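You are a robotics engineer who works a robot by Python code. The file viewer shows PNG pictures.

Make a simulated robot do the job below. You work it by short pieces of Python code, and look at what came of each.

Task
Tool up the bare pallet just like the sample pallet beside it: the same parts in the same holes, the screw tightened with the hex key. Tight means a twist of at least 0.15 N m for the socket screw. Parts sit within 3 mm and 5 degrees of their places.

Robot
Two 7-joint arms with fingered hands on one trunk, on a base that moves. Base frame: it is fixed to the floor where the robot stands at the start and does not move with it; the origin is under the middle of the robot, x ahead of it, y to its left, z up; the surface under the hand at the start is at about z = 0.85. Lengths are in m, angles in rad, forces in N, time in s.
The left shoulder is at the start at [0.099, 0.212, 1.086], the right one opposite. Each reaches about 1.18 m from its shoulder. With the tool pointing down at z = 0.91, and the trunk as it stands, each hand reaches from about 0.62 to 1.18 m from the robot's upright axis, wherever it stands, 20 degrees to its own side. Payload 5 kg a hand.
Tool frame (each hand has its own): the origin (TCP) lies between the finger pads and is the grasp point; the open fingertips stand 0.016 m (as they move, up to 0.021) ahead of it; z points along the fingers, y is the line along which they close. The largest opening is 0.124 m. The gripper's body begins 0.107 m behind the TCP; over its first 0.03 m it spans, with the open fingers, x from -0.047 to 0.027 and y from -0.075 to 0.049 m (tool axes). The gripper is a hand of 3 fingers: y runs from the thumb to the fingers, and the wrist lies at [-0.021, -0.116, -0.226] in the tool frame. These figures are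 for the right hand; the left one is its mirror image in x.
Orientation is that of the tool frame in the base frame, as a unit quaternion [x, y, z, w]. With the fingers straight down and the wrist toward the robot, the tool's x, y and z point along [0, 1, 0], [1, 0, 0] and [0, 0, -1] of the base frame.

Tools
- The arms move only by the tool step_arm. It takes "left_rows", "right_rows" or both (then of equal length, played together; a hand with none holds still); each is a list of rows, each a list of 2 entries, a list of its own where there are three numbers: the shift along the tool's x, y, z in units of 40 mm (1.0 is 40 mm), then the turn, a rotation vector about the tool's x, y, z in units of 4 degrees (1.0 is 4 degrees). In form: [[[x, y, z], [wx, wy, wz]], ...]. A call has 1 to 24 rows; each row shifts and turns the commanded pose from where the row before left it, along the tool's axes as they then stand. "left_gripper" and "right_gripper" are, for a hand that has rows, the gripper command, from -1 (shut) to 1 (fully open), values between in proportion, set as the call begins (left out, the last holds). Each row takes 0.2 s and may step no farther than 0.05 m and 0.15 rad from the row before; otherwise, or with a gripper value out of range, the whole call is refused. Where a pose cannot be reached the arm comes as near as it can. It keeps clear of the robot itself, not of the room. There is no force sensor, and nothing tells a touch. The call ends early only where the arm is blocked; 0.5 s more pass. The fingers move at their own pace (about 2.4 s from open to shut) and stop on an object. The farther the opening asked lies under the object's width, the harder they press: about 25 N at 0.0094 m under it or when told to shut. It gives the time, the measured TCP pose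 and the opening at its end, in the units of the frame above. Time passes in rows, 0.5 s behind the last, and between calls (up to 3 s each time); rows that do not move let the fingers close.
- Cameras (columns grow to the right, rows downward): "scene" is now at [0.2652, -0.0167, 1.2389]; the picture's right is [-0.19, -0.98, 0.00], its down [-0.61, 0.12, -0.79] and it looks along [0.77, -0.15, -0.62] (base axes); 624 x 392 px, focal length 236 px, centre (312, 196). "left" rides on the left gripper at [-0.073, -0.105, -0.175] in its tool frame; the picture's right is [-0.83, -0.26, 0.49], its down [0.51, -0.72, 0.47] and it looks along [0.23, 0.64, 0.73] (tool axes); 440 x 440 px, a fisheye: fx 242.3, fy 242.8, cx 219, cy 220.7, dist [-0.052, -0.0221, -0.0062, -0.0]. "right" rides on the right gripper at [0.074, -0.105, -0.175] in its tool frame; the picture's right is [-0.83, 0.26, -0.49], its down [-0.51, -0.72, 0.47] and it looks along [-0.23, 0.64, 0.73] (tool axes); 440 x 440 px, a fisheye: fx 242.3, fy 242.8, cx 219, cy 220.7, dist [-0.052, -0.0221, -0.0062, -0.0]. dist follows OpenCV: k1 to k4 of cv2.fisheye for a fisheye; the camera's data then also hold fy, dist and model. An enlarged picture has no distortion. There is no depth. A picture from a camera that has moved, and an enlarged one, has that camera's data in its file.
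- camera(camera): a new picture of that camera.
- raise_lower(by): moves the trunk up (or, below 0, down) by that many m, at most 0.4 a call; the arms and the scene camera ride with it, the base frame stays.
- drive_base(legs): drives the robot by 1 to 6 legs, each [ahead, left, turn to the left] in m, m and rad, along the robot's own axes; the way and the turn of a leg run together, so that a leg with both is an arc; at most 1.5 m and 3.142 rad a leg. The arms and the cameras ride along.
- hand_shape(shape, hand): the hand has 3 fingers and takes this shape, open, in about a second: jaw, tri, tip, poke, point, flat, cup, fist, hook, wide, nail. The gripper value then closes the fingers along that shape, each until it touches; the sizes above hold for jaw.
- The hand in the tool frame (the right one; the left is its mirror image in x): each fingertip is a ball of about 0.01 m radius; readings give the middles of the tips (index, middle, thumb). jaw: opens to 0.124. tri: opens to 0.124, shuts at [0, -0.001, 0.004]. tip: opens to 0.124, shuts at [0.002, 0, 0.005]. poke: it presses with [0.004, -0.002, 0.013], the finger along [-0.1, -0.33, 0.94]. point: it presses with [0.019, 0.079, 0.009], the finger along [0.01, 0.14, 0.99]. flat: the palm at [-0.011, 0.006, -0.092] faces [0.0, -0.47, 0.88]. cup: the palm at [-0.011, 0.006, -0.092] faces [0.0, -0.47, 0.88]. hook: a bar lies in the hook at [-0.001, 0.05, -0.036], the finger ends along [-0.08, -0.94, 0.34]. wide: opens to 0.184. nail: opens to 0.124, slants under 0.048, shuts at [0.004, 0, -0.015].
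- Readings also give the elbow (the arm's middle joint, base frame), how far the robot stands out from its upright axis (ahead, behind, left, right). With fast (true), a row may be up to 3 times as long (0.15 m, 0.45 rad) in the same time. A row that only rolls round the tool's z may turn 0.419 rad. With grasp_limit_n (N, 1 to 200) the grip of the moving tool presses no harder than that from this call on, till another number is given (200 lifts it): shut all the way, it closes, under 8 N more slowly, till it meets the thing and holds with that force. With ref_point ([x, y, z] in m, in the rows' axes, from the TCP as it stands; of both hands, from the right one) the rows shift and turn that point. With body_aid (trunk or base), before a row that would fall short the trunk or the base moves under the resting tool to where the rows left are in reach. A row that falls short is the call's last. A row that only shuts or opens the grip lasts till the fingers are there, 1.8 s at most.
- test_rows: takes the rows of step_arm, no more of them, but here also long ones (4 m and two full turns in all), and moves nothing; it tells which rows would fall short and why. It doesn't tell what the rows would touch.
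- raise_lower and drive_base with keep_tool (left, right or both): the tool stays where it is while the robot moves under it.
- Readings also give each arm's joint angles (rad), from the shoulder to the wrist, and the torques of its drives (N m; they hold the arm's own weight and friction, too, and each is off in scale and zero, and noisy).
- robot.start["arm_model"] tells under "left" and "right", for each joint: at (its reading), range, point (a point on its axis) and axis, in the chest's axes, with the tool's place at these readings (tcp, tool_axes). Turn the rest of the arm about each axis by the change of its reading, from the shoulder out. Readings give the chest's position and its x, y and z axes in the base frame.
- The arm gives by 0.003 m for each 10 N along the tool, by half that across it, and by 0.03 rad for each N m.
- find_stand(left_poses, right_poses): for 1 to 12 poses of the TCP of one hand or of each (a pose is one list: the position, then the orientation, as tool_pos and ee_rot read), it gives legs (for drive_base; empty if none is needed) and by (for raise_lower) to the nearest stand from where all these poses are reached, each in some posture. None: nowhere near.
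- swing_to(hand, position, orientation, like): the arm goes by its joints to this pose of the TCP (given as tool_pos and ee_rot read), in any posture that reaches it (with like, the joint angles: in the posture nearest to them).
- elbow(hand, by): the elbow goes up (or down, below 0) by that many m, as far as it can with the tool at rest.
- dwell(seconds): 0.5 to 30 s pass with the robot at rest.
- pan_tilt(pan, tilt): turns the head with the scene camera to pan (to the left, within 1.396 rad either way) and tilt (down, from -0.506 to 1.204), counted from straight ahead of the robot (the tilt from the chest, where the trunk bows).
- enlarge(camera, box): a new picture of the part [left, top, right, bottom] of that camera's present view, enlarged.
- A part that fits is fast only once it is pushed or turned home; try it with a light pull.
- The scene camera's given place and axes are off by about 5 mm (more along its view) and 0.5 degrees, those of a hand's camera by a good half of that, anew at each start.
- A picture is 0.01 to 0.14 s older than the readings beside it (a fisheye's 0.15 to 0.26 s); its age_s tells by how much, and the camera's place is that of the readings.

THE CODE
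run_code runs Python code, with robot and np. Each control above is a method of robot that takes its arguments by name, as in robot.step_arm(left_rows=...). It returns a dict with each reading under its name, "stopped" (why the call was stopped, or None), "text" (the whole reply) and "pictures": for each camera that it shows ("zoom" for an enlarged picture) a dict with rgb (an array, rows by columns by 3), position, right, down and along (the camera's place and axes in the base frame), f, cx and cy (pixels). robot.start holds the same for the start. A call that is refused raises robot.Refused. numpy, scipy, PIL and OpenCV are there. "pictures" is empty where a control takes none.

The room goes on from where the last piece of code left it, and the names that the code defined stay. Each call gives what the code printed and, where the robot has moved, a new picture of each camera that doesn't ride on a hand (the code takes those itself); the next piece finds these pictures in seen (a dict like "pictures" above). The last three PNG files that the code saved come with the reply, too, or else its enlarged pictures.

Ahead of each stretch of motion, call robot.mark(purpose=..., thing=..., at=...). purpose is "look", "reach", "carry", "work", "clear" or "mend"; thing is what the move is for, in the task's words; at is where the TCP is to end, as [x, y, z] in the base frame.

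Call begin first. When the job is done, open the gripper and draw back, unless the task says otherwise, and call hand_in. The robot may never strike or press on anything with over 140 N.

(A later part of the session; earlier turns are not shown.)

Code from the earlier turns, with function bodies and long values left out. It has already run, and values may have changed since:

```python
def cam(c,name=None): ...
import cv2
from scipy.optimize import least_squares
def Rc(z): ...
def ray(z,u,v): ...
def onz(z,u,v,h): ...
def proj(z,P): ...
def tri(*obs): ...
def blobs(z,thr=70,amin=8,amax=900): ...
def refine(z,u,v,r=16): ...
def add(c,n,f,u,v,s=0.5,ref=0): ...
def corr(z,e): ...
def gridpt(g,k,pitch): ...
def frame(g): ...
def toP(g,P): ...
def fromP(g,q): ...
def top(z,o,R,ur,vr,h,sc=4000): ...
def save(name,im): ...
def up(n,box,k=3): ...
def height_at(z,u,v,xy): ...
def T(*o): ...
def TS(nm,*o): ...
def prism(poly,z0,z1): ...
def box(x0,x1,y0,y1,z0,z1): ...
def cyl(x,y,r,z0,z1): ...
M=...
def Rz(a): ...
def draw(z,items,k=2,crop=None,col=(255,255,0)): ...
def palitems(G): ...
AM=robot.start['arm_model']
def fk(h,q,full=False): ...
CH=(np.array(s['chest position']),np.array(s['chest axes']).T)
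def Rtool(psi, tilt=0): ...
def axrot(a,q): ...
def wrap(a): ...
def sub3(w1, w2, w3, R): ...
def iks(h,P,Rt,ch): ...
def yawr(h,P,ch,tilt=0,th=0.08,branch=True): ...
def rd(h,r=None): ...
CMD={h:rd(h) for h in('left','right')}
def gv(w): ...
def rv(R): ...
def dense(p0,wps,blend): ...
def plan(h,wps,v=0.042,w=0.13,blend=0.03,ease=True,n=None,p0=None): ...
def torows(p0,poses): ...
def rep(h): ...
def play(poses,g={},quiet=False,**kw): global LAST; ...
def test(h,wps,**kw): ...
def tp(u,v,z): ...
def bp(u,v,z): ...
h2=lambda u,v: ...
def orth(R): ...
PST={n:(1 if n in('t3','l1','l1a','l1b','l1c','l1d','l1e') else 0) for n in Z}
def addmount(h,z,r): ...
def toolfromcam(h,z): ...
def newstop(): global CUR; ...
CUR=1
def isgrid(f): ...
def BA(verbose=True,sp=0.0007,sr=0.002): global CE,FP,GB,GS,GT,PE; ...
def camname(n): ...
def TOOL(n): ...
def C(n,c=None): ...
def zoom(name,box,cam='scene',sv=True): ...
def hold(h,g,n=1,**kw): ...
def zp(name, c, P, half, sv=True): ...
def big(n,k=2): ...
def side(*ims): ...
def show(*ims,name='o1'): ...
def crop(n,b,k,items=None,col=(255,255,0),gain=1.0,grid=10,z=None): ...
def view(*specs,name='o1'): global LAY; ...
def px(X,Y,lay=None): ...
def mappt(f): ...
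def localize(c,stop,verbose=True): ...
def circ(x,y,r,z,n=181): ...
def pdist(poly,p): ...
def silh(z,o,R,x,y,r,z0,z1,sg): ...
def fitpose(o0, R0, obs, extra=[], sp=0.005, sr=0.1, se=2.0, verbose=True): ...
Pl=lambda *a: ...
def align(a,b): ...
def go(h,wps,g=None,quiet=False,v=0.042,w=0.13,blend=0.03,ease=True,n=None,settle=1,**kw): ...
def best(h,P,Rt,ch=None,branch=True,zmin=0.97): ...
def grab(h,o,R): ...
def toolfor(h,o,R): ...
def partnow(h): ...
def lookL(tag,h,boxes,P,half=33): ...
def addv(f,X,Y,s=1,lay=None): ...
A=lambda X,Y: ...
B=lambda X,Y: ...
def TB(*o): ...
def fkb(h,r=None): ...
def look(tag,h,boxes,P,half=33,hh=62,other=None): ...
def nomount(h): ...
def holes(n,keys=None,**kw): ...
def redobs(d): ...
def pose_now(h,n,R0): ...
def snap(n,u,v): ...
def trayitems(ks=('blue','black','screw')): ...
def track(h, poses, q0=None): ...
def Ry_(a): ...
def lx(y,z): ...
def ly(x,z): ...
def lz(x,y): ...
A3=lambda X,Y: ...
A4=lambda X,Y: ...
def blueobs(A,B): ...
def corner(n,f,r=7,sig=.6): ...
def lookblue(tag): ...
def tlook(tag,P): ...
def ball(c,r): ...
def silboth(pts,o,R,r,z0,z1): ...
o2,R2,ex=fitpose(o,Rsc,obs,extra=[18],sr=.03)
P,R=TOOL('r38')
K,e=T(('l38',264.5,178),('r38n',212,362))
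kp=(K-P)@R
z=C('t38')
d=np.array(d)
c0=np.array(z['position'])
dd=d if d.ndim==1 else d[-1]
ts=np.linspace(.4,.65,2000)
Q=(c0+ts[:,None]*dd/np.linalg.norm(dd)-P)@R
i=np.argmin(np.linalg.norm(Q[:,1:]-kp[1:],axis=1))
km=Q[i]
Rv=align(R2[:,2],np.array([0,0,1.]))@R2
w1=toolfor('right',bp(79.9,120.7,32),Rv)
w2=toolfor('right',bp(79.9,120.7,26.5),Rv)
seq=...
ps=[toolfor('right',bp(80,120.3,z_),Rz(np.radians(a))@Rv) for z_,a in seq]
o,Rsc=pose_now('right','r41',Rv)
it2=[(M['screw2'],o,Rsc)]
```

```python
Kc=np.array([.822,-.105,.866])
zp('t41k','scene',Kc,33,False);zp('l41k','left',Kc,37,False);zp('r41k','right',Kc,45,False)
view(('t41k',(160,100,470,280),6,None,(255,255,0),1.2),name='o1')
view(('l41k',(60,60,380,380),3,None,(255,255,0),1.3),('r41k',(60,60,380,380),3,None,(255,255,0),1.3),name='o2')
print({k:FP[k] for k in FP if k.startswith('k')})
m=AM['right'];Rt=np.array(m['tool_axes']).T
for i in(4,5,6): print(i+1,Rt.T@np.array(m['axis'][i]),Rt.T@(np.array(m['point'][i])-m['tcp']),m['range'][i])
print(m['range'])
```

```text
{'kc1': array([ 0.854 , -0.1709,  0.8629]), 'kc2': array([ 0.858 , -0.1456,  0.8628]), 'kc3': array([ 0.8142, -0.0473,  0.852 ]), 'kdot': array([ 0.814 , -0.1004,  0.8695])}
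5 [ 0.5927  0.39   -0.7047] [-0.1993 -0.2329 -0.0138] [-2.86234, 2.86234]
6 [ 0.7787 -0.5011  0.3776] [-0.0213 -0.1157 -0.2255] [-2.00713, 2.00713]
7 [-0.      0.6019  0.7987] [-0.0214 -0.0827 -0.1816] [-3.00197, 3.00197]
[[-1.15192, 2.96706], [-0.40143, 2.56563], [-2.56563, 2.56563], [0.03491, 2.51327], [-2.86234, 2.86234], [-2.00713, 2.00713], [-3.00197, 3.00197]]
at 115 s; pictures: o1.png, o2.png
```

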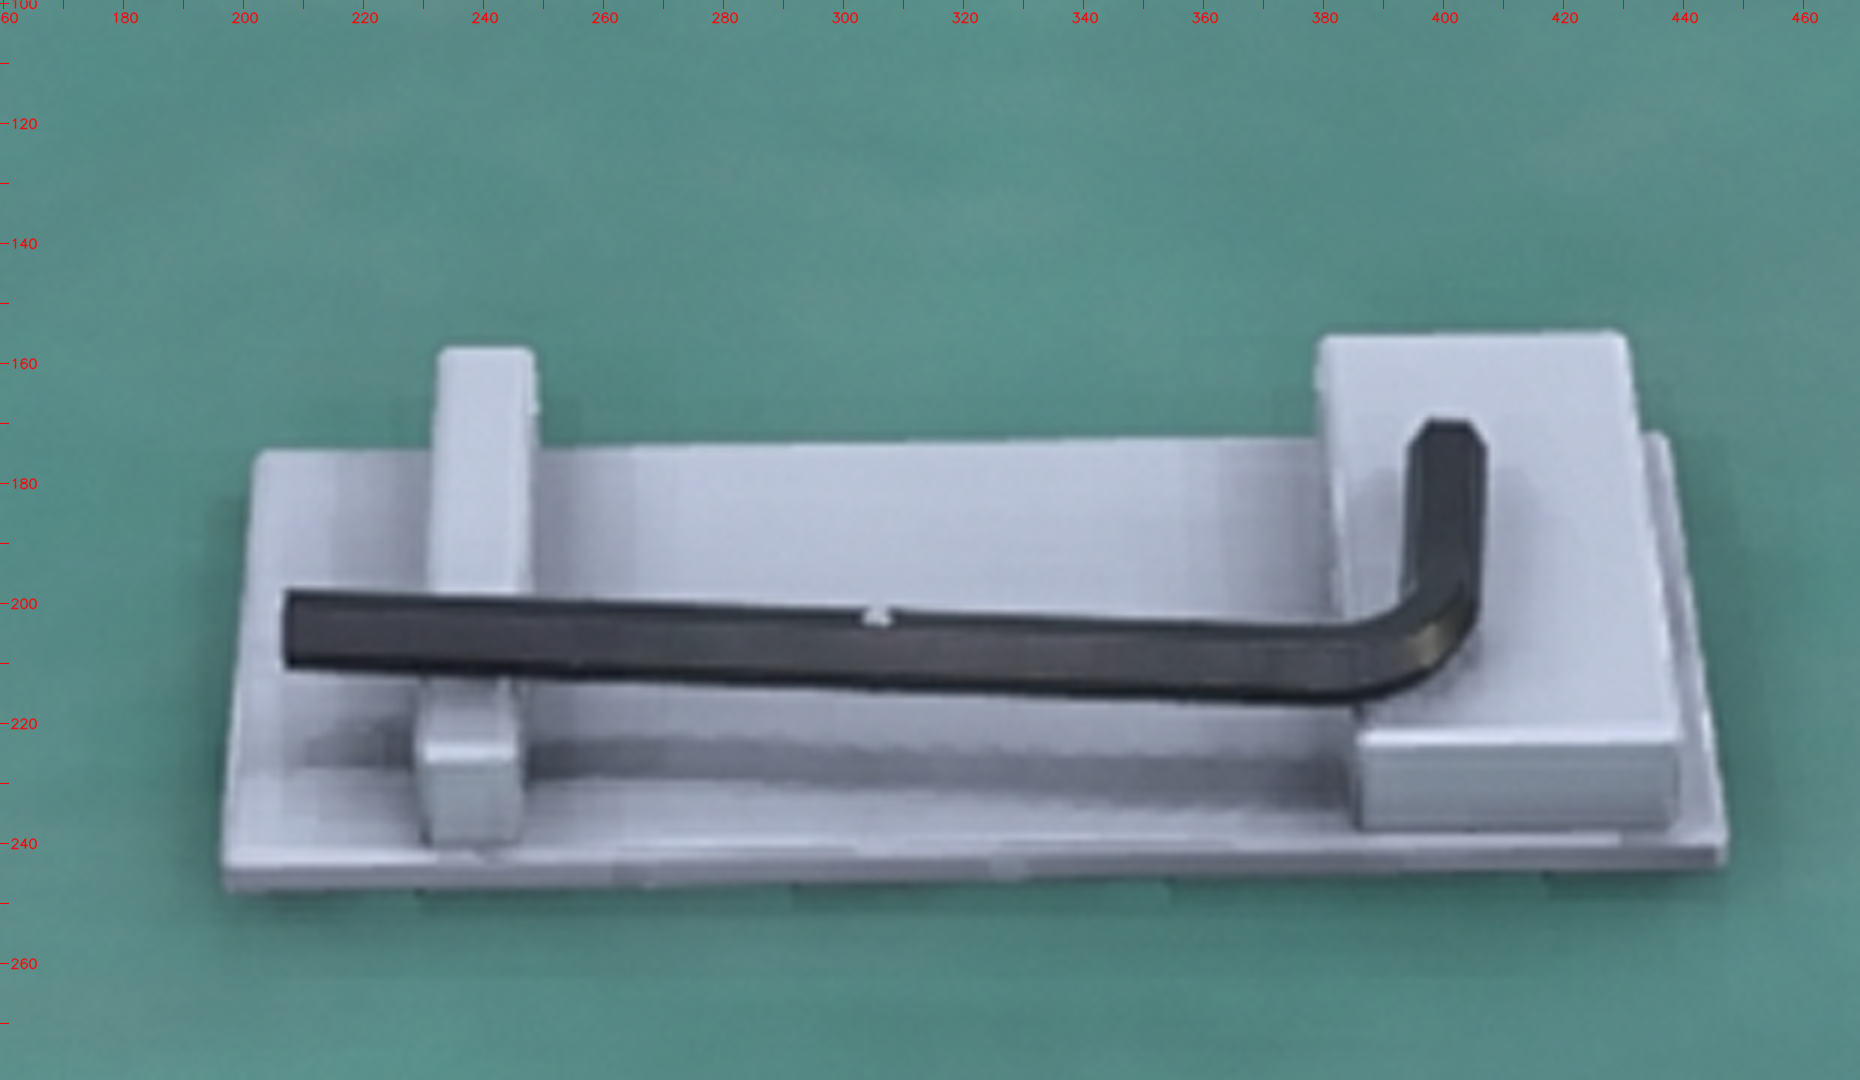

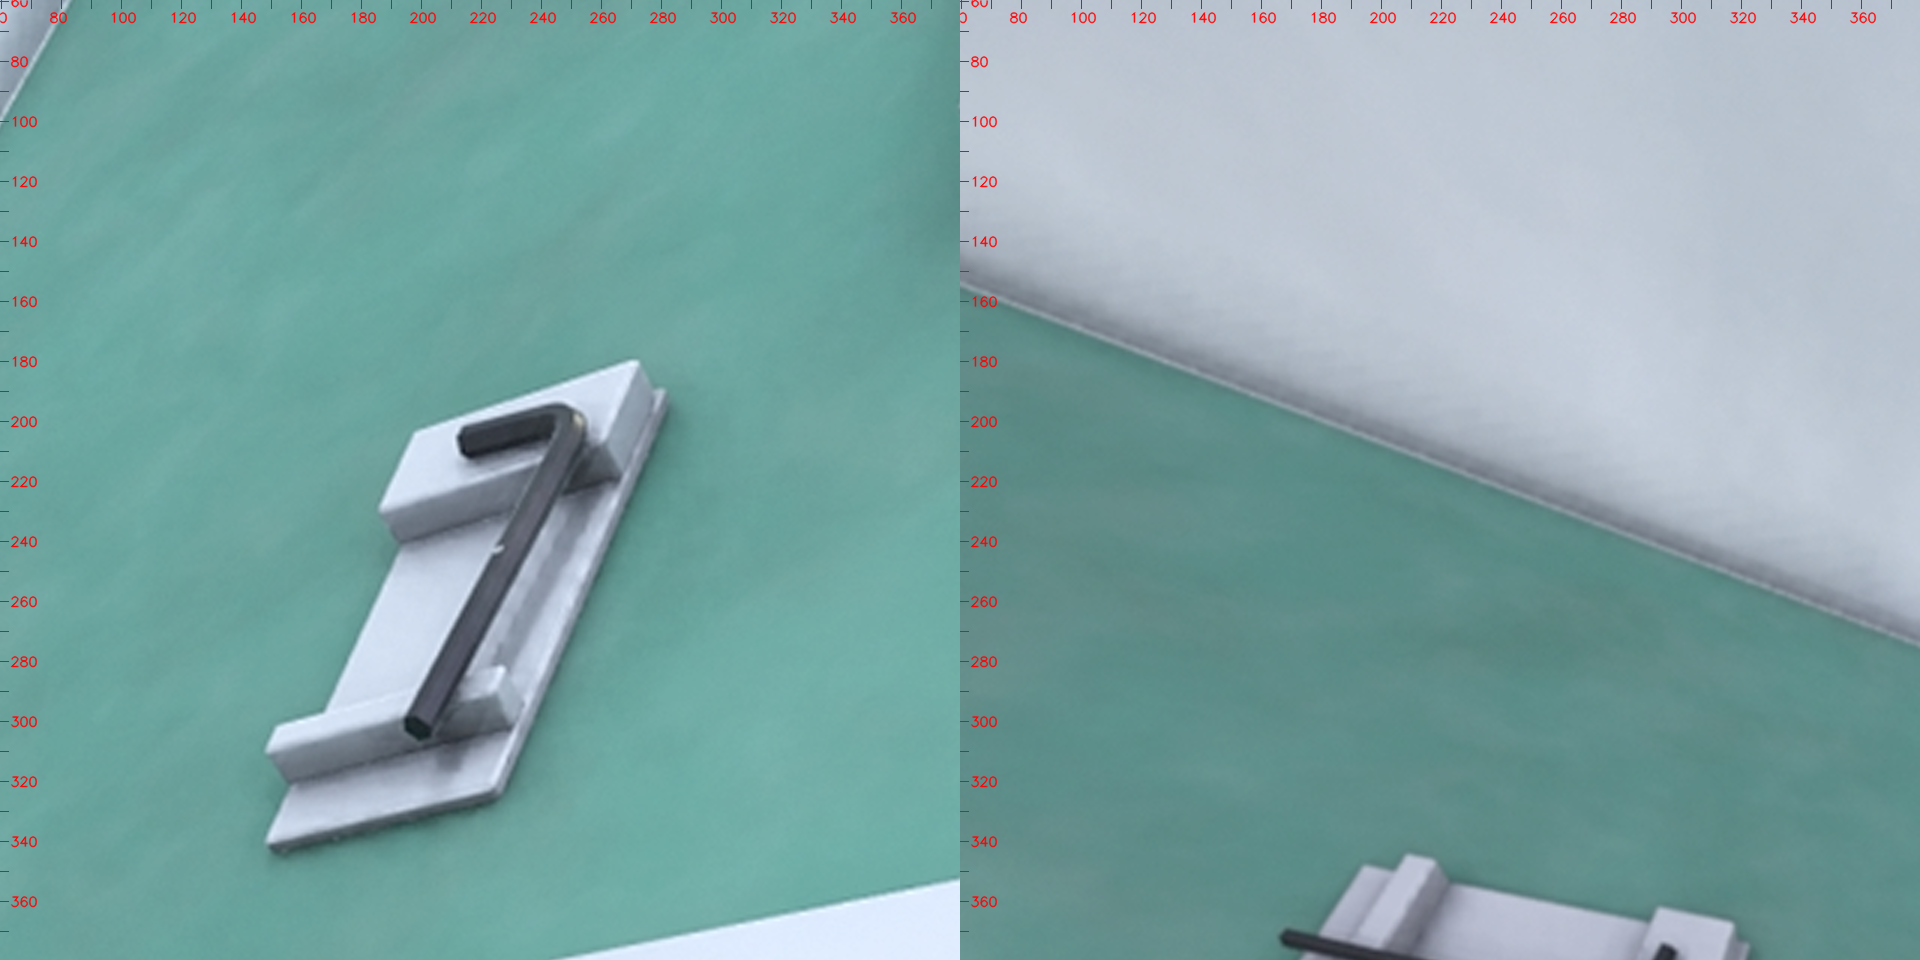

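```python
cam('right','r41f');PST['r41f']=CUR
print(proj(C('r41f'),Kc))
u,v=proj(C('r41f'),Kc);zoom('r41k',np.round([u-40,v-40,u+40,v+40]),'right',False)
view(('l41k',(140,170,290,350),6,None,(255,255,0),1.5),('r41f',(0,0,440,440),2),name='o2')
view(('r41k',(0,0,440,440),4,None,(255,255,0),1.3),name='o1')
```

```text
[ 41.0124 160.7715]
at 115 s; pictures: r41f.png, o2.png, o1.png
```

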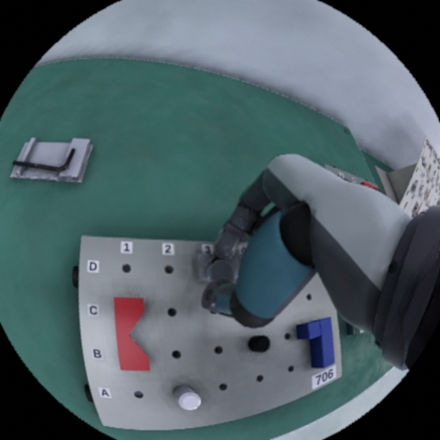

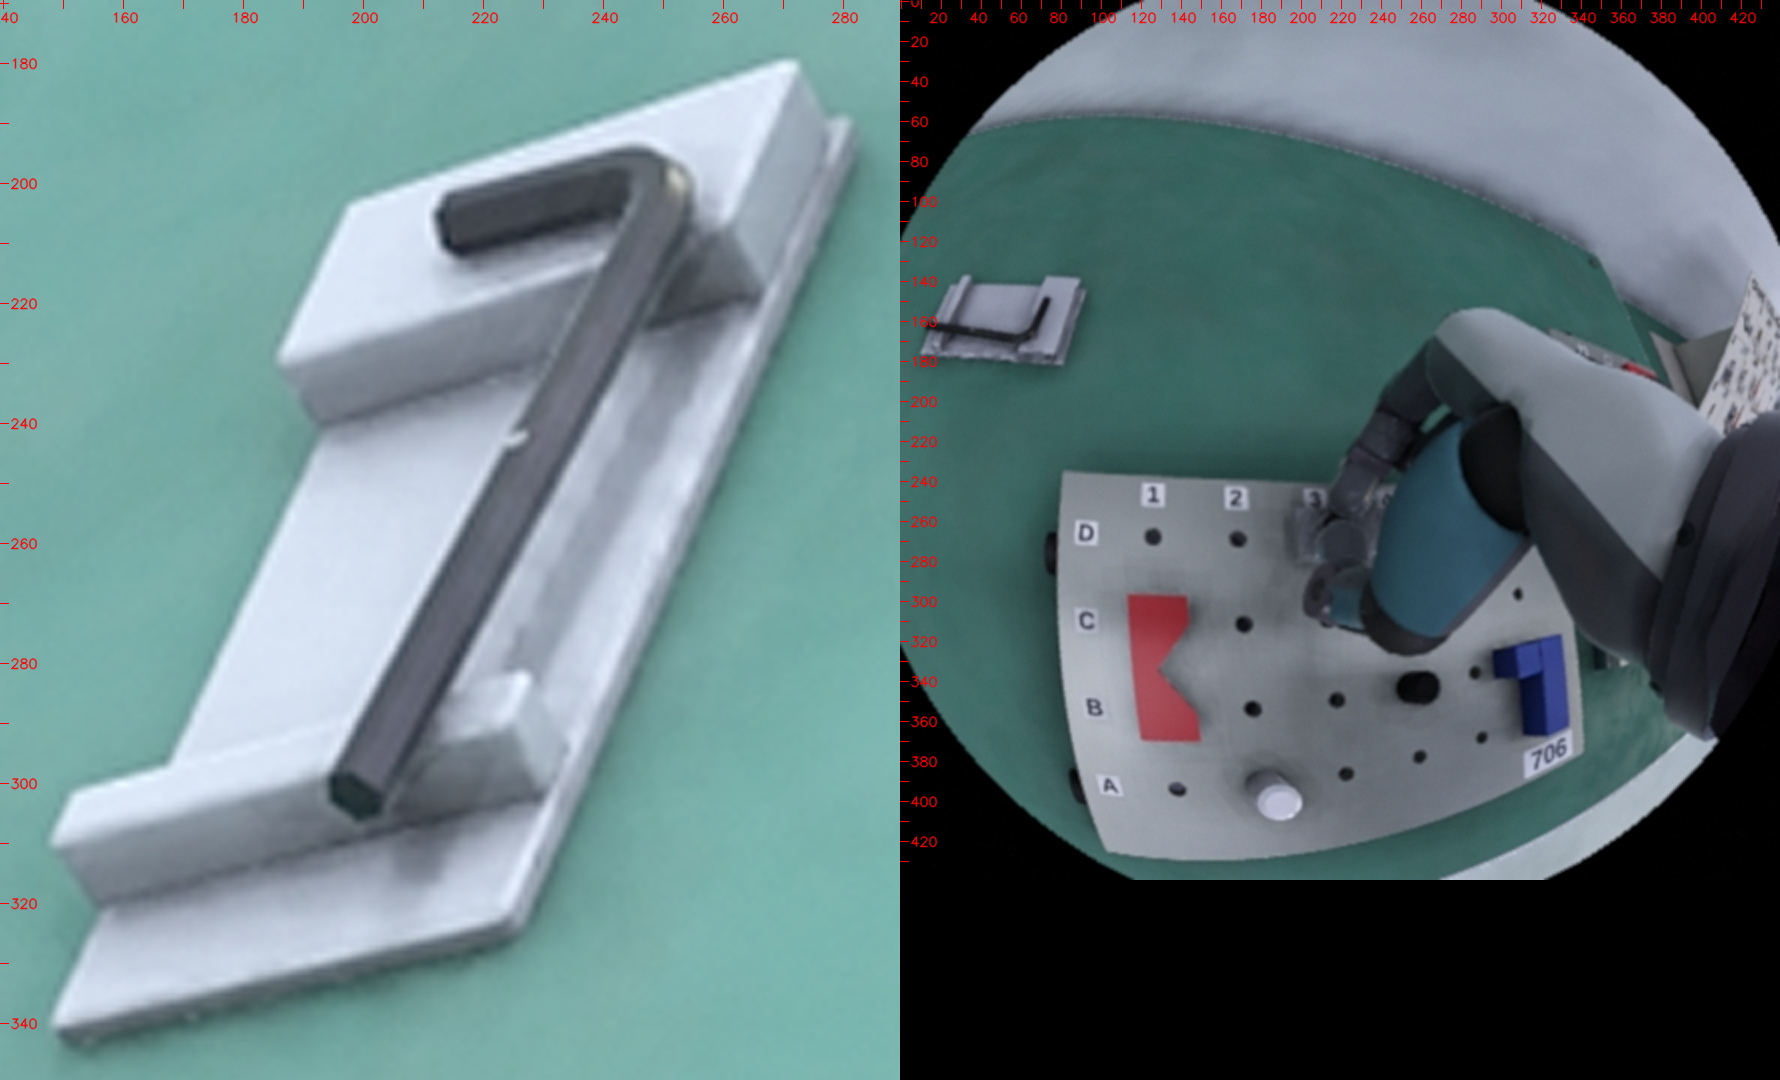

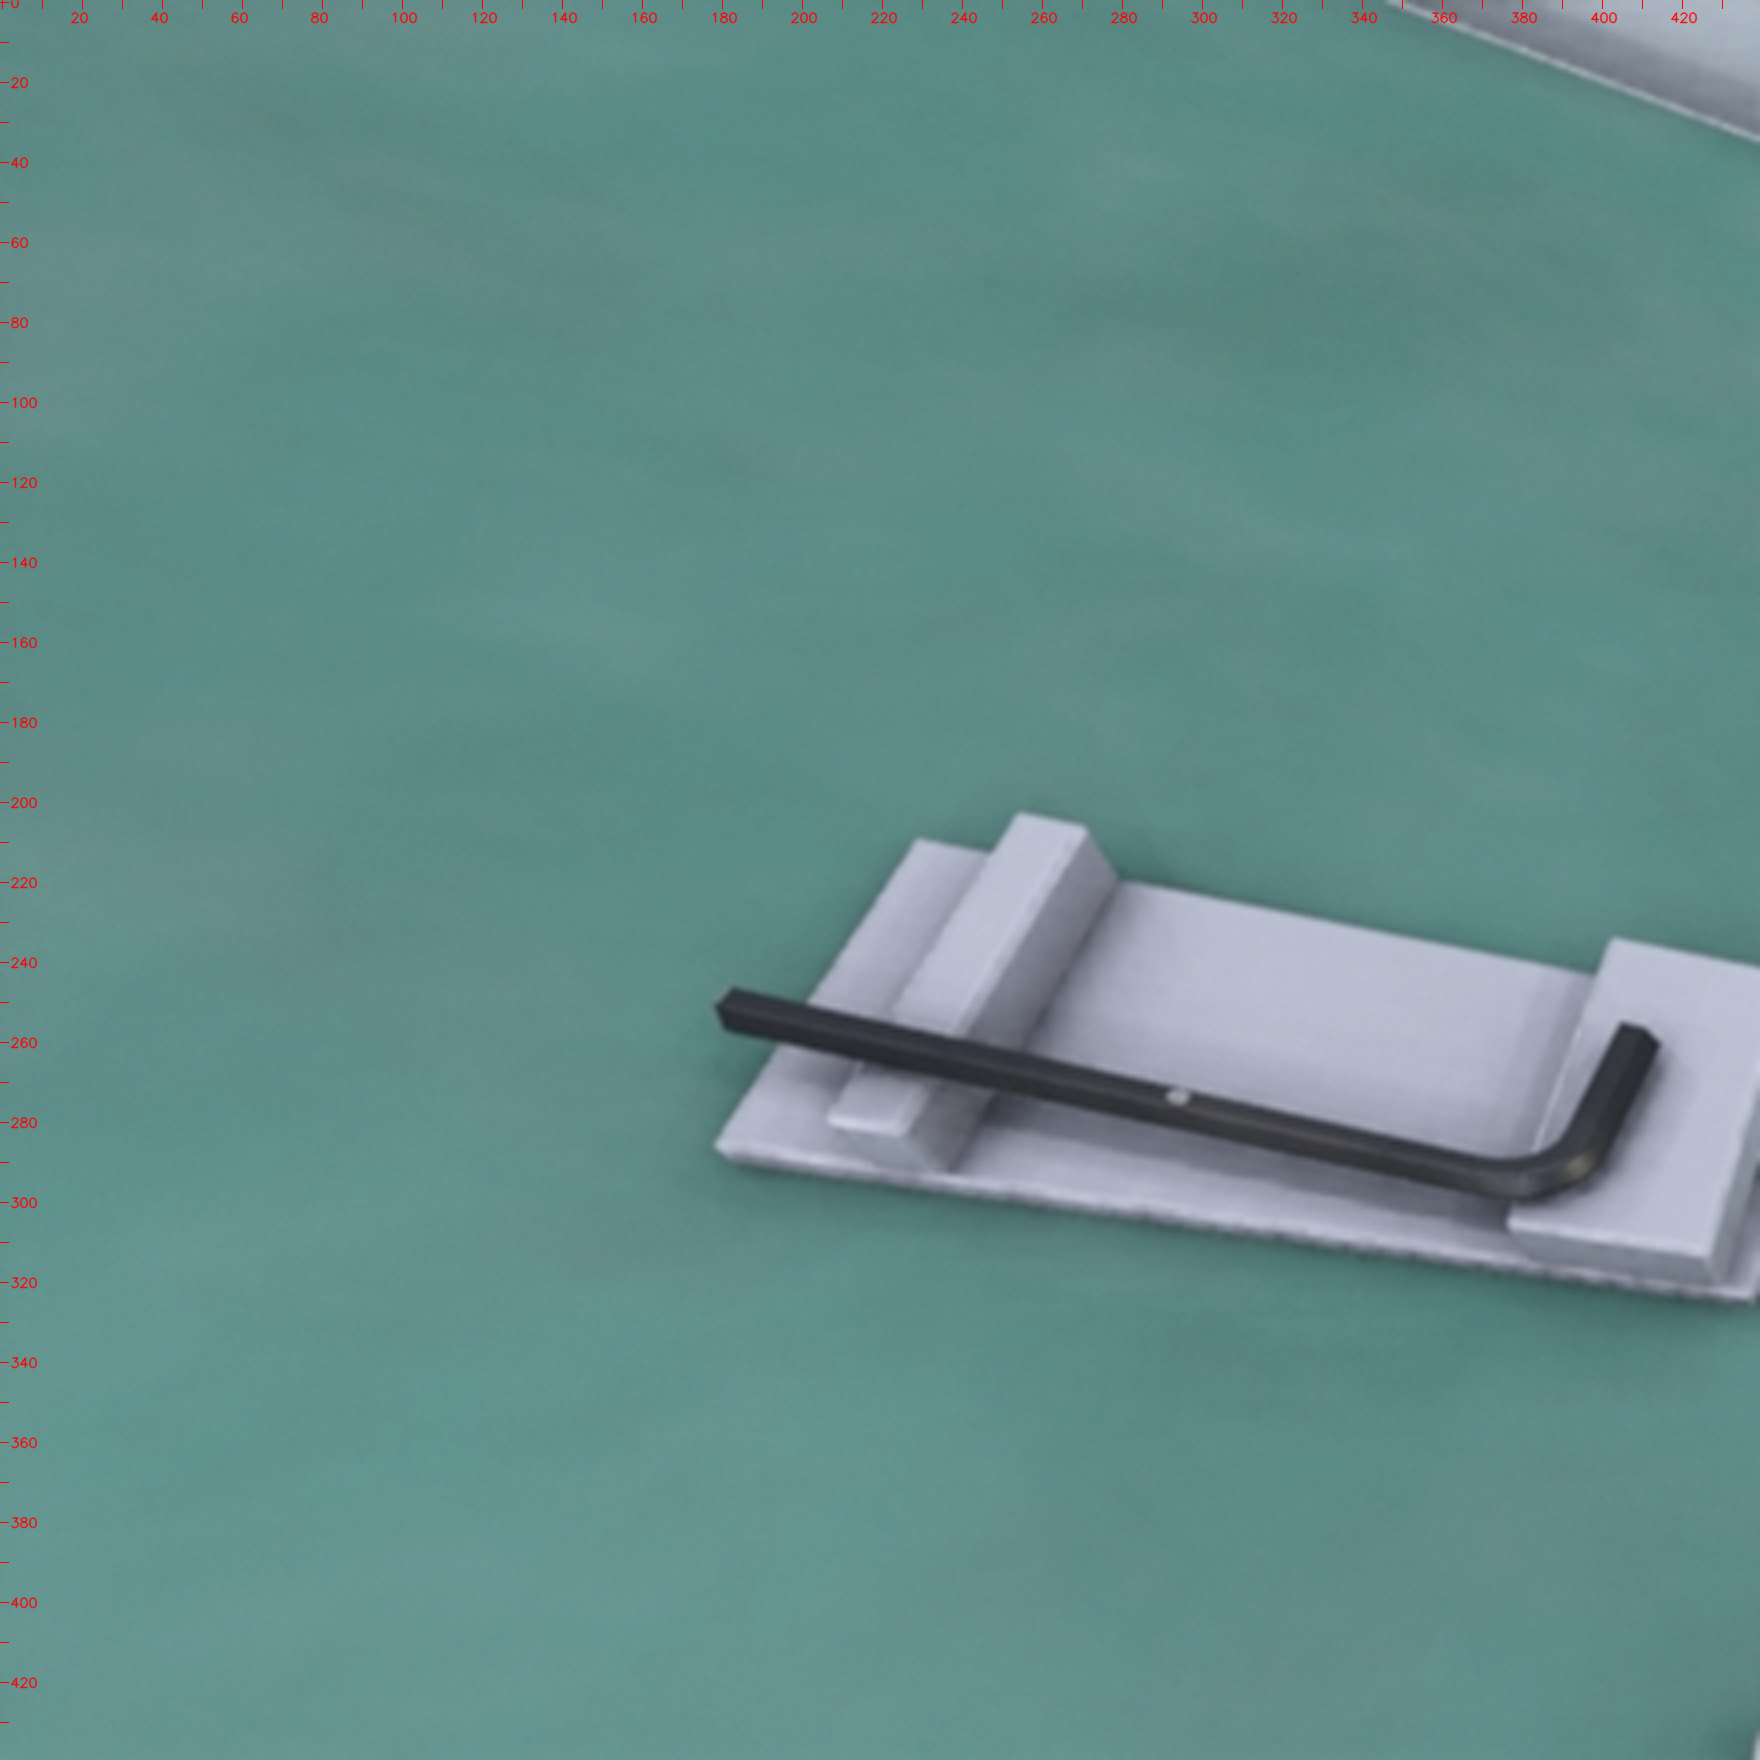

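```python
KD=dict(Ls=30.,Ll=93.,rb=9.,af=6.)
def ksec(s,d):
    # s<0: short leg (distance from the corner), s>0: long leg; |s|<rb: bend
    rb=d['rb']
    if s<=-rb: c=np.array([0,0,-s]);t=np.array([0,0,-1.])
    elif s>=rb: c=np.array([s,0,0.]);t=np.array([1.,0,0])
    else:
        a=(s+rb)/(2*rb)*np.pi/2;c=np.array([rb-rb*np.cos(a),0,rb-rb*np.sin(a)]);t=np.array([np.sin(a),0,-np.cos(a)])
    n=np.cross([0,1.,0],t);r=d['af']/np.sqrt(3);A=np.radians(np.arange(6)*60)
    return c,t,c+r*(np.cos(A)[:,None]*n+np.sin(A)[:,None]*np.array([0,1.,0]))
def keywire(d=None):
    d=d or KD;ss=[-d['Ls']]+list(np.linspace(-d['rb'],d['rb'],7))+[d['Ll']];V=[ksec(s,d)[2] for s in ss];E=[]
    for a,b in zip(V[:-1],V[1:]): E+=[(a[i],b[i]) for i in range(6)]
    for v in(V[0],V[-1]): E+=[(v[i],v[(i+1)%6]) for i in range(6)]
    return E
def edgesearch(g,p,n,w,minc):
    ss=np.arange(-w,w+.01,.25);tn=np.array([-n[1],n[0]]);pr=0
    for k in(-1,0,1):
        q=(p+k*tn+ss[:,None]*n).astype(np.float32);pr=pr+cv2.remap(g,q[None,:,0],q[None,:,1],cv2.INTER_CUBIC,borderMode=cv2.BORDER_REPLICATE)[0]/3
    gr=np.gradient(pr,.25);i=int(np.argmax(gr*np.exp(-.5*(ss/(1.2*w))**2)))
    if gr[i]<minc or i<2 or i>len(ss)-3: return None
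    j=slice(max(0,i-4),i+5);wt=np.maximum(gr[j]-gr[i]*.5,0);return p+n*(ss[j]@wt/wt.sum())
def keyfit(o0,R0,pics,free=(),w=(5,2.5,2),sp=.005,sr=.06,minc=6,verbose=True,d0=None):
    # pics: {name:[(s0,s1),..., 'tip','end']}
    d0=dict(d0 or KD);x=np.zeros(6+len(free)+len(pics));cams={n:C(n) for n in pics};names=list(pics)
    G={n:cv2.GaussianBlur(cv2.cvtColor(cams[n]['rgb'],cv2.COLOR_RGB2GRAY).astype(np.float32),(0,0),.5) for n in pics}
    def un(x):
        d=dict(d0)
        for i,f in enumerate(free): d[f]+=x[6+i]*1000
        return o0+x[:3],cv2.Rodrigues(x[3:6])[0]@R0,d
    def mp(d,s,k):
        if s=='tip': s=-d['Ls']
        if s=='end': s=d['Ll']
        V=ksec(s,d)[2];return V[k] if isinstance(k,(int,np.integer)) else (V[k[0]]+V[k[1]])/2
    for ww in w:
        o,R,d=un(x);ob=[]
        for n,rs in pics.items():
            z=cams[n];pj=lambda Q:proj(z,o+np.atleast_2d(Q)@R.T/1000)
            for r in rs:
                if isinstance(r,str):
                    s=-d['Ls'] if r=='tip' else d['Ll'];c,t,V=ksec(s,d);t=-t if r=='tip' else t
                    pv=np.reshape(pj(V),(-1,2));pc=np.reshape(pj([c,c+t]),(-1,2));tt=pc[1]-pc[0];tt/=np.linalg.norm(tt)
                    for k in range(6):
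                        a,b=pv[k],pv[(k+1)%6];e=b-a;L_=np.linalg.norm(e);nn=np.array([-e[1],e[0]])/L_
                        if nn@((a+b)/2-pc[0])<0: nn=-nn
                        if nn@tt>.45 and L_>2:
                            q=edgesearch(G[n],(a+b)/2,nn,ww,minc)
                            if q is not None: ob.append((n,r,(k,(k+1)%6),q,nn,.3))
                    continue
                for s in np.arange(r[0],r[1]+.01,2.5):
                    c,t,V=ksec(s,d);pv=np.reshape(pj(V),(-1,2));pc=np.reshape(pj([c,c+t]),(-1,2));tt=pc[1]-pc[0];tt/=np.linalg.norm(tt);nn=np.array([-tt[1],tt[0]])
                    for sg in(r[2:] or(1,-1)):
                        k=int(np.argmax(pv@nn*sg));q=edgesearch(G[n],pv[k],nn*sg,ww,minc)
                        if q is not None: ob.append((n,s,k,q,nn*sg,.6))
        def res(x):
            o,R,d=un(x);r=[]
            for i,n in enumerate(names):
                oo=[b for b in ob if b[0]==n]
                if not oo: continue
                p=np.reshape(proj(cams[n],o+np.array([mp(d,b[1],b[2]) for b in oo])@R.T/1000),(-1,2))
                r+=[((pp-b[3])@b[4]+x[6+len(free)+i]*1000)/b[5] for pp,b in zip(p,oo)]
            return np.r_[r,x[:3]/sp,x[3:6]/sr,x[6:6+len(free)]/.004,x[6+len(free):]/.0004]
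        so=least_squares(res,x,x_scale=.001,loss='cauchy');x=so.x
    o,R,d=un(x);sd=np.sqrt(np.diag(np.linalg.inv(so.jac.T@so.jac)))
    if verbose:
        print('key o',o,'d mm',(x[:3]*1000).round(1),'rot deg',np.degrees(x[3:6]).round(1),{k:round(float(v),2) for k,v in d.items()},'sd',(sd[:3]*1000).round(2),np.degrees(sd[3:6]).round(2),'bias px',(x[6+len(free):]*1000).round(2))
        i=0
        for n in names:
            m=sum(b[0]==n for b in ob);print('  ',n,m,'med',np.round(np.median(np.abs(so.fun[i:i+m]))*.6,2) if m else None);i+=m
    return o,R,d
A,e1=T(('t41k',207,204),('l41k',199,302),('r41k',180,252));B,e2=T(('t41k',401.5,174),('l41k',213.5,207),('r41k',409,259));print(A,e1,B,e2)
Cc,e3=T(('t41k',385,210.5),('r41k',377,294));print(Cc,e3)
X=A-Cc;X[2]=0;X/=np.linalg.norm(X);Zs=np.cross(X,[0,0,1.]);Rk0=np.c_[X,[0,0,1.],Zs];ok0=A+X*((B-A)@X);ok0[2]=(A[2]+B[2])/2
KD['Ll']=(A-ok0)@X*1000;KD['Ls']=(B-ok0)@Zs*1000;print(KD,np.linalg.det(Rk0))
full=[(-26,88),'tip','end']
ok0,Rk0,KD=keyfit(ok0,Rk0,{'t41k':full,'l41k':full,'r41k':full},free=('Ls','Ll','rb'));print(Rk0)
M['key']=keywire();it=[(M['key'],ok0,Rk0)]
view(('t41k',(190,150,440,230),7,it),name='o1');view(('l41k',(180,185,270,315),7,it),('r41k',(170,235,420,310),5,it),name='o2')
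```

```text
[ 0.8244 -0.0538  0.8678] [0.0007, 0.0003, 0.0006] [ 0.8347 -0.151   0.8668] [0.0005, 0.0005, 0.0004]
[ 0.8056 -0.1367  0.8664] [0.0003, 0.0003]
{'Ls': np.float64(31.58488437626941), 'Ll': np.float64(92.58273014878715), 'rb': 9.0, 'af': 6.0} 1.0
key o [ 0.8033 -0.1431  0.8665] d mm [-0.6  1.  -0.8] rot deg [-0.1 -0.4 -1.4] {'Ls': 32.15, 'Ll': 91.4, 'rb': 9.25, 'af': 6.0} sd [0.16 0.12 0.15] [0.13 0.51 0.2 ] bias px [-0.39 -0.32 -0.21]
   t41k 98 med 0.13
   l41k 91 med 0.14
   r41k 95 med 0.19
[[ 0.245  -0.0077  0.9695]
 [ 0.9695  0.0025 -0.2449]
 [-0.0005  1.      0.0081]]
at 115 s; pictures: o1.png, o2.png
```

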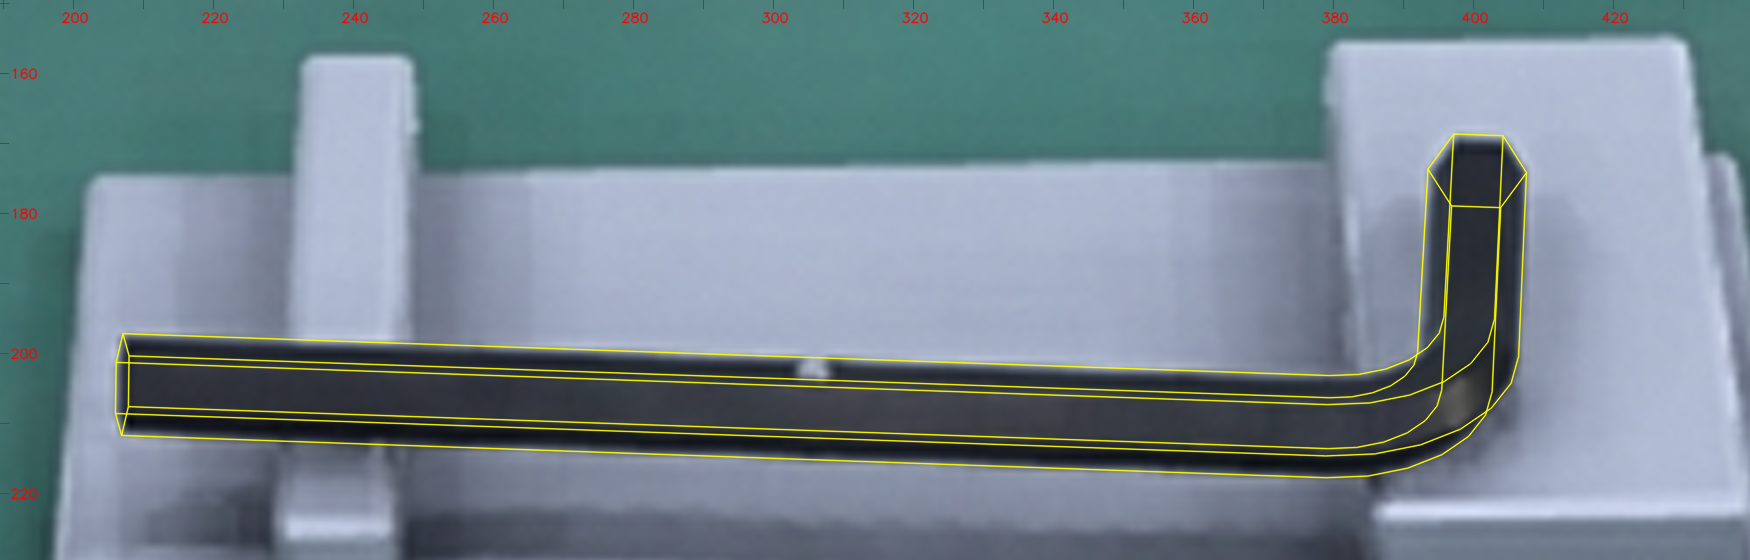

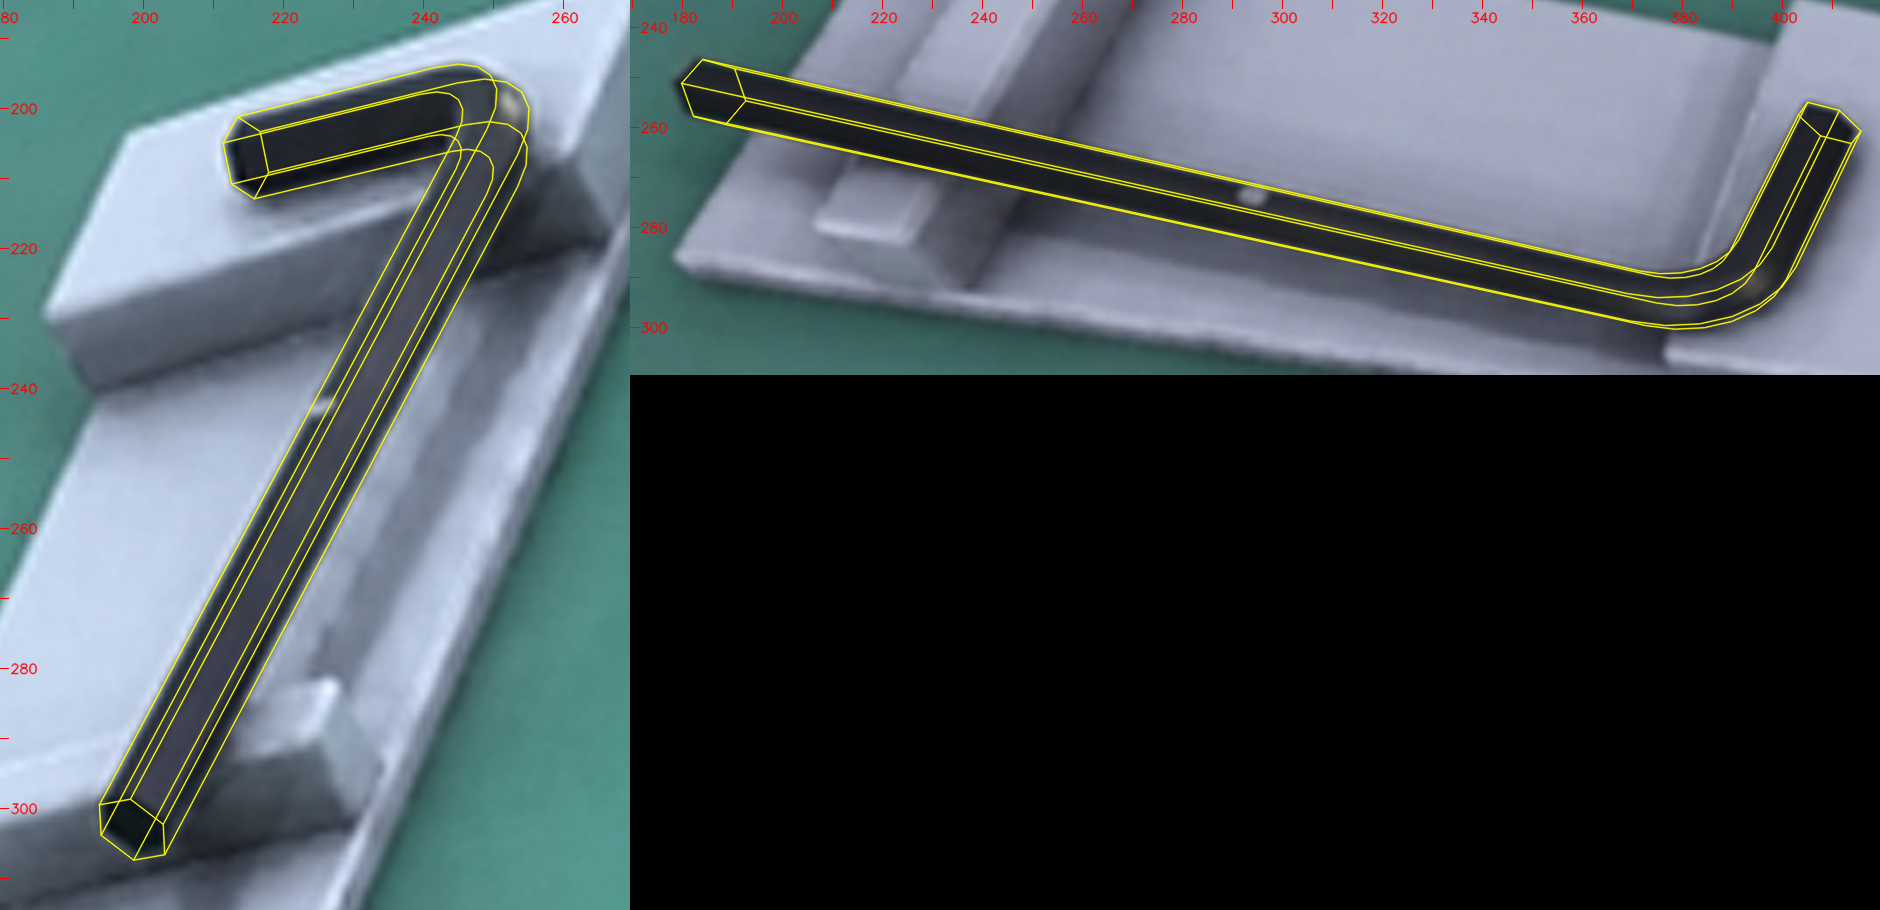

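```python
yawk=np.degrees(np.arctan2(Rk0[1,2],Rk0[0,2]));Rk0=np.c_[Rz(np.radians(yawk))@[0,1.,0],[0,0,1.],Rz(np.radians(yawk))@[1.,0,0]]
print(yawk,CH)
def Rkey(lam):
    X=np.array([np.cos(np.radians(lam)),np.sin(np.radians(lam)),0]);Zd=np.array([0,0,-1.]);return np.c_[X,np.cross(Zd,X),Zd]
sg_=.052
Rg=Rtool(yawk,22);Pk=ok0+Rk0[:,0]*sg_-Rg@[0,0,.006]
print('grasp',Pk,best('right',Pk,Rg))
pk_=(ok0-Pk)@Rg;Rrel=Rtool(yawk,30).T@Rk0
def tk(lam,z):
    R=Rkey(lam)@Rrel.T;return bp(80,120,z)-R@pk_,R
for lam in range(200,-181,-20):
    P_,R_=tk(lam,50);print(lam,P_,best('right',P_,R_))
ps=plan('right',[(Pk+[0,0,.06],Rg),(tk(70,75)),tk(70,60)],p0=(Pk,Rg));tr=track('right',ps,best('right',Pk,Rg)[1]);print(len(ps))
for t in tr: print(t)
```

```text
-14.179221955335548 (array([ 0.084 , -0.0007,  1.0985]), array([[ 0.8074,  0.    ,  0.59  ],
       [ 0.    ,  1.    ,  0.    ],
       [-0.59  ,  0.    ,  0.8074]]))
grasp [ 0.8138 -0.0921  0.8721] (np.float64(0.37), array([ 2.6 ,  0.57, -2.16,  2.04, -2.49,  1.34, -1.16]), array([ 0.49, -0.44,  1.23]))
200 [ 0.6248 -0.3087  0.9307] (np.float64(0.3), array([-0.45,  2.27,  1.12,  2.15, -1.61,  1.65,  2.42]), array([ 0.4 , -0.56,  1.23]))
180 [ 0.6235 -0.2906  0.9307] (np.float64(0.27), array([ 2.7 ,  0.78, -2.06,  2.02, -1.47,  1.68,  2.71]), array([ 0.43, -0.53,  1.25]))
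160 [ 0.6284 -0.2731  0.9307] (np.float64(0.1), array([ 2.86,  0.61, -2.32,  1.88, -1.23,  1.53,  2.91]), array([ 0.44, -0.47,  1.32]))
140 [ 0.639  -0.2584  0.9307] (np.float64(-0.01), array([ 2.3 ,  0.76, -1.58,  1.74, -1.44,  2.01, -3.02]), array([ 0.47, -0.52,  1.12]))
120 [ 0.654  -0.2481  0.9307] (np.float64(0.19), array([ 2.52,  0.72, -1.91,  1.62, -1.21,  1.82, -2.81]), array([ 0.47, -0.5 ,  1.2 ]))
100 [ 0.6715 -0.2437  0.9307] (np.float64(0.31), array([ 2.66,  0.69, -2.15,  1.53, -1.  ,  1.67, -2.63]), array([ 0.46, -0.49,  1.24]))
80 [ 0.6896 -0.2455  0.9307] (np.float64(0.33), array([ 2.59,  0.76, -2.06,  1.48, -0.98,  1.68, -2.35]), array([ 0.45, -0.52,  1.21]))
60 [ 0.706  -0.2533  0.9307] (np.float64(0.37), array([ 2.54,  0.85, -1.98,  1.48, -0.98,  1.64, -2.05]), array([ 0.43, -0.55,  1.19]))
40 [ 0.7186 -0.2663  0.9307] (np.float64(0.44), array([ 2.51,  0.95, -1.9 ,  1.53, -1.  ,  1.57, -1.74]), array([ 0.39, -0.58,  1.17]))
20 [ 0.7261 -0.2829  0.9307] (np.float64(0.5), array([ 2.47,  1.07, -1.82,  1.62, -1.05,  1.48, -1.41]), array([ 0.36, -0.61,  1.15]))
0 [ 0.7275 -0.301   0.9307] (np.float64(0.57), array([-0.48,  2.  ,  1.1 ,  1.74, -1.04,  1.29, -1.09]), array([ 0.31, -0.64,  1.17]))
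-20 [ 0.7225 -0.3184  0.9307] (np.float64(0.64), array([ 2.31,  1.28, -1.58,  1.88, -1.27,  1.33, -0.64]), array([ 0.27, -0.66,  1.11]))
-40 [ 0.7119 -0.3332  0.9307] (np.float64(0.5), array([ 2.38,  1.35, -1.65,  2.02, -1.41,  1.25, -0.21]), array([ 0.24, -0.67,  1.11]))
-60 [ 0.697  -0.3434  0.9307] (np.float64(0.37), array([ 2.5 ,  1.37, -1.76,  2.14, -1.57,  1.23,  0.26]), array([ 0.23, -0.67,  1.12]))
-80 [ 0.6794 -0.3479  0.9307] (np.float64(0.27), array([ 2.59,  1.34, -1.86,  2.24, -1.72,  1.29,  0.75]), array([ 0.23, -0.67,  1.13]))
-100 [ 0.6613 -0.3461  0.9307] (np.float64(0.21), array([ 2.62,  1.26, -1.89,  2.3 , -1.8 ,  1.4 ,  1.23]), array([ 0.27, -0.66,  1.15]))
-120 [ 0.645  -0.3382  0.9307] (np.float64(0.21), array([ 2.74,  1.12, -2.03,  2.3 , -1.79,  1.48,  1.68]), array([ 0.31, -0.63,  1.19]))
-140 [ 0.6323 -0.3252  0.9307] (np.float64(0.27), array([ 2.67,  1.  , -1.97,  2.25, -1.73,  1.61,  2.07]), array([ 0.36, -0.6 ,  1.2 ]))
-160 [ 0.6248 -0.3087  0.9307] (np.float64(0.3), array([-0.45,  2.27,  1.12,  2.15, -1.61,  1.65,  2.42]), array([ 0.4 , -0.56,  1.23]))
-180 [ 0.6235 -0.2906  0.9307] (np.float64(0.27), array([ 2.7 ,  0.78, -2.06,  2.02, -1.47,  1.68,  2.71]), array([ 0.43, -0.53,  1.25]))
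15
(array([ 2.64,  0.56, -2.16,  2.04, -2.45,  1.33, -1.17]), np.float64(0.32), array([ 0.49, -0.44,  1.25]))
(array([ 2.67,  0.61, -2.11,  2.06, -2.39,  1.35, -1.25]), np.float64(0.3), array([ 0.48, -0.46,  1.25]))
(array([ 2.65,  0.66, -2.03,  2.02, -2.25,  1.33, -1.37]), np.float64(0.32), array([ 0.47, -0.48,  1.25]))
(array([ 2.68,  0.68, -2.03,  1.99, -2.09,  1.29, -1.46]), np.float64(0.29), array([ 0.45, -0.49,  1.25]))
(array([ 2.7 ,  0.71, -2.03,  1.95, -1.93,  1.26, -1.56]), np.float64(0.27), array([ 0.44, -0.5 ,  1.26]))
(array([ 2.71,  0.73, -2.02,  1.91, -1.78,  1.26, -1.66]), np.float64(0.26), array([ 0.44, -0.51,  1.26]))
(array([ 2.71,  0.75, -2.02,  1.86, -1.64,  1.28, -1.76]), np.float64(0.26), array([ 0.43, -0.52,  1.25]))
(array([ 2.7 ,  0.77, -2.01,  1.8 , -1.51,  1.32, -1.86]), np.float64(0.27), array([ 0.43, -0.52,  1.25]))
(array([ 2.68,  0.78, -1.99,  1.74, -1.39,  1.37, -1.94]), np.float64(0.28), array([ 0.43, -0.53,  1.24]))
(array([ 2.66,  0.79, -1.98,  1.68, -1.29,  1.44, -2.01]), np.float64(0.31), array([ 0.43, -0.53,  1.23]))
(array([ 2.63,  0.8 , -1.95,  1.62, -1.2 ,  1.52, -2.07]), np.float64(0.34), array([ 0.43, -0.53,  1.22]))
(array([ 2.59,  0.81, -1.93,  1.56, -1.12,  1.6 , -2.12]), np.float64(0.38), array([ 0.43, -0.54,  1.21]))
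(array([ 2.54,  0.81, -1.9 ,  1.49, -1.06,  1.69, -2.15]), np.float64(0.31), array([ 0.44, -0.54,  1.19]))
(array([ 2.51,  0.82, -1.88,  1.47, -1.02,  1.74, -2.16]), np.float64(0.27), array([ 0.44, -0.54,  1.18]))
(array([ 2.49,  0.82, -1.88,  1.47, -1.04,  1.73, -2.17]), np.float64(0.28), array([ 0.44, -0.54,  1.18]))
at 115 s; pictures: none, as the robot has not moved
```

```python
CMD['right']=TOOL('r41');P0,R0=CMD['right']
Pw=bp(45,150,75);Rw=Rtool(-28,4)
robot.mark(purpose='clear',thing='socket screw',at=Pw.tolist())
ps=[(P0,R0),(P0+[0,0,.001],R0)]+plan('right',[(P0+[0,0,.035],R0),(Pw,Rw)],v=.025,blend=.02)
play({'right':ps},{'right':gv(.022)},quiet=True)
LAST=robot.hand_shape(shape='jaw',hand='right');newstop();rep('right')
look('42','right',[(100,200,330,430)],bp(80,120,20),other='left')
zp('r42n','right',bp(80,120,22),37,False);cam('right','r42f');PST['r42f']=CUR
it2=[(M['screw'],bp(80,120,17),np.eye(3))]
view(('t42',(270,155,360,235),10,it2,(255,255,0),1.3),('r42n',(150,150,290,290),7,it2,(255,255,0),1.6),name='o1')
```

```text
right t 118.6 pos [ 0.7107 -0.2638  0.9509] err mm [ 1.7  0.3 -1.8] rot err deg [ 0.15 -0.04  0.17] w 0.1135 stop None
  tips [[0.0082, 0.0699, 0.0037], [-0.0153, 0.0629, 0.0048], [0.0013, -0.071, 0.0035]] q [2.609, 1.023, -1.866, 2.176, -2.077, 1.536, -1.503] tau [30.48, -7.22, 16.51, -2.27, -1.4, -0.07, 0.16] elb [0.3585, -0.6015, 1.191] chest [0.0817, -0.0003, 1.0997]
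r42 ['bB5', 'bC3', 'bC4', 'bC6', 'bD2', 'bD6']
r42a ['bA1', 'bA3', 'bA4', 'bA5', 'bB2', 'bB3', 'bB5', 'bC3', 'bC4', 'bC5', 'bC6', 'bD1', 'bD2', 'bD6']
t42 ['bB3', 'bB5', 'bC2', 'bC3', 'bC4', 'bC5', 'bD2', 'bD6']
loc right 47 20 [-1.3  0.2 -0.8  0.8 -0.3 -1.3] rms 0.47 max 2.0
loc scene 47 8 [ 0.  -0.   0.1 -0.  -0.1  0. ] rms 0.07 max 0.1
l42 ['bA1', 'bC3', 'bD1', 'bD2']
loc left 47 4 [-0.1 -0.1  0.1 -1.9 -0.2 -1.1] rms 0.12 max 0.3
tool vs cmd [ 0.1  1.4 -2.3] [0.19 0.16 0.22]
at 119 s; pictures: scene, r42f.png, o1.png
```

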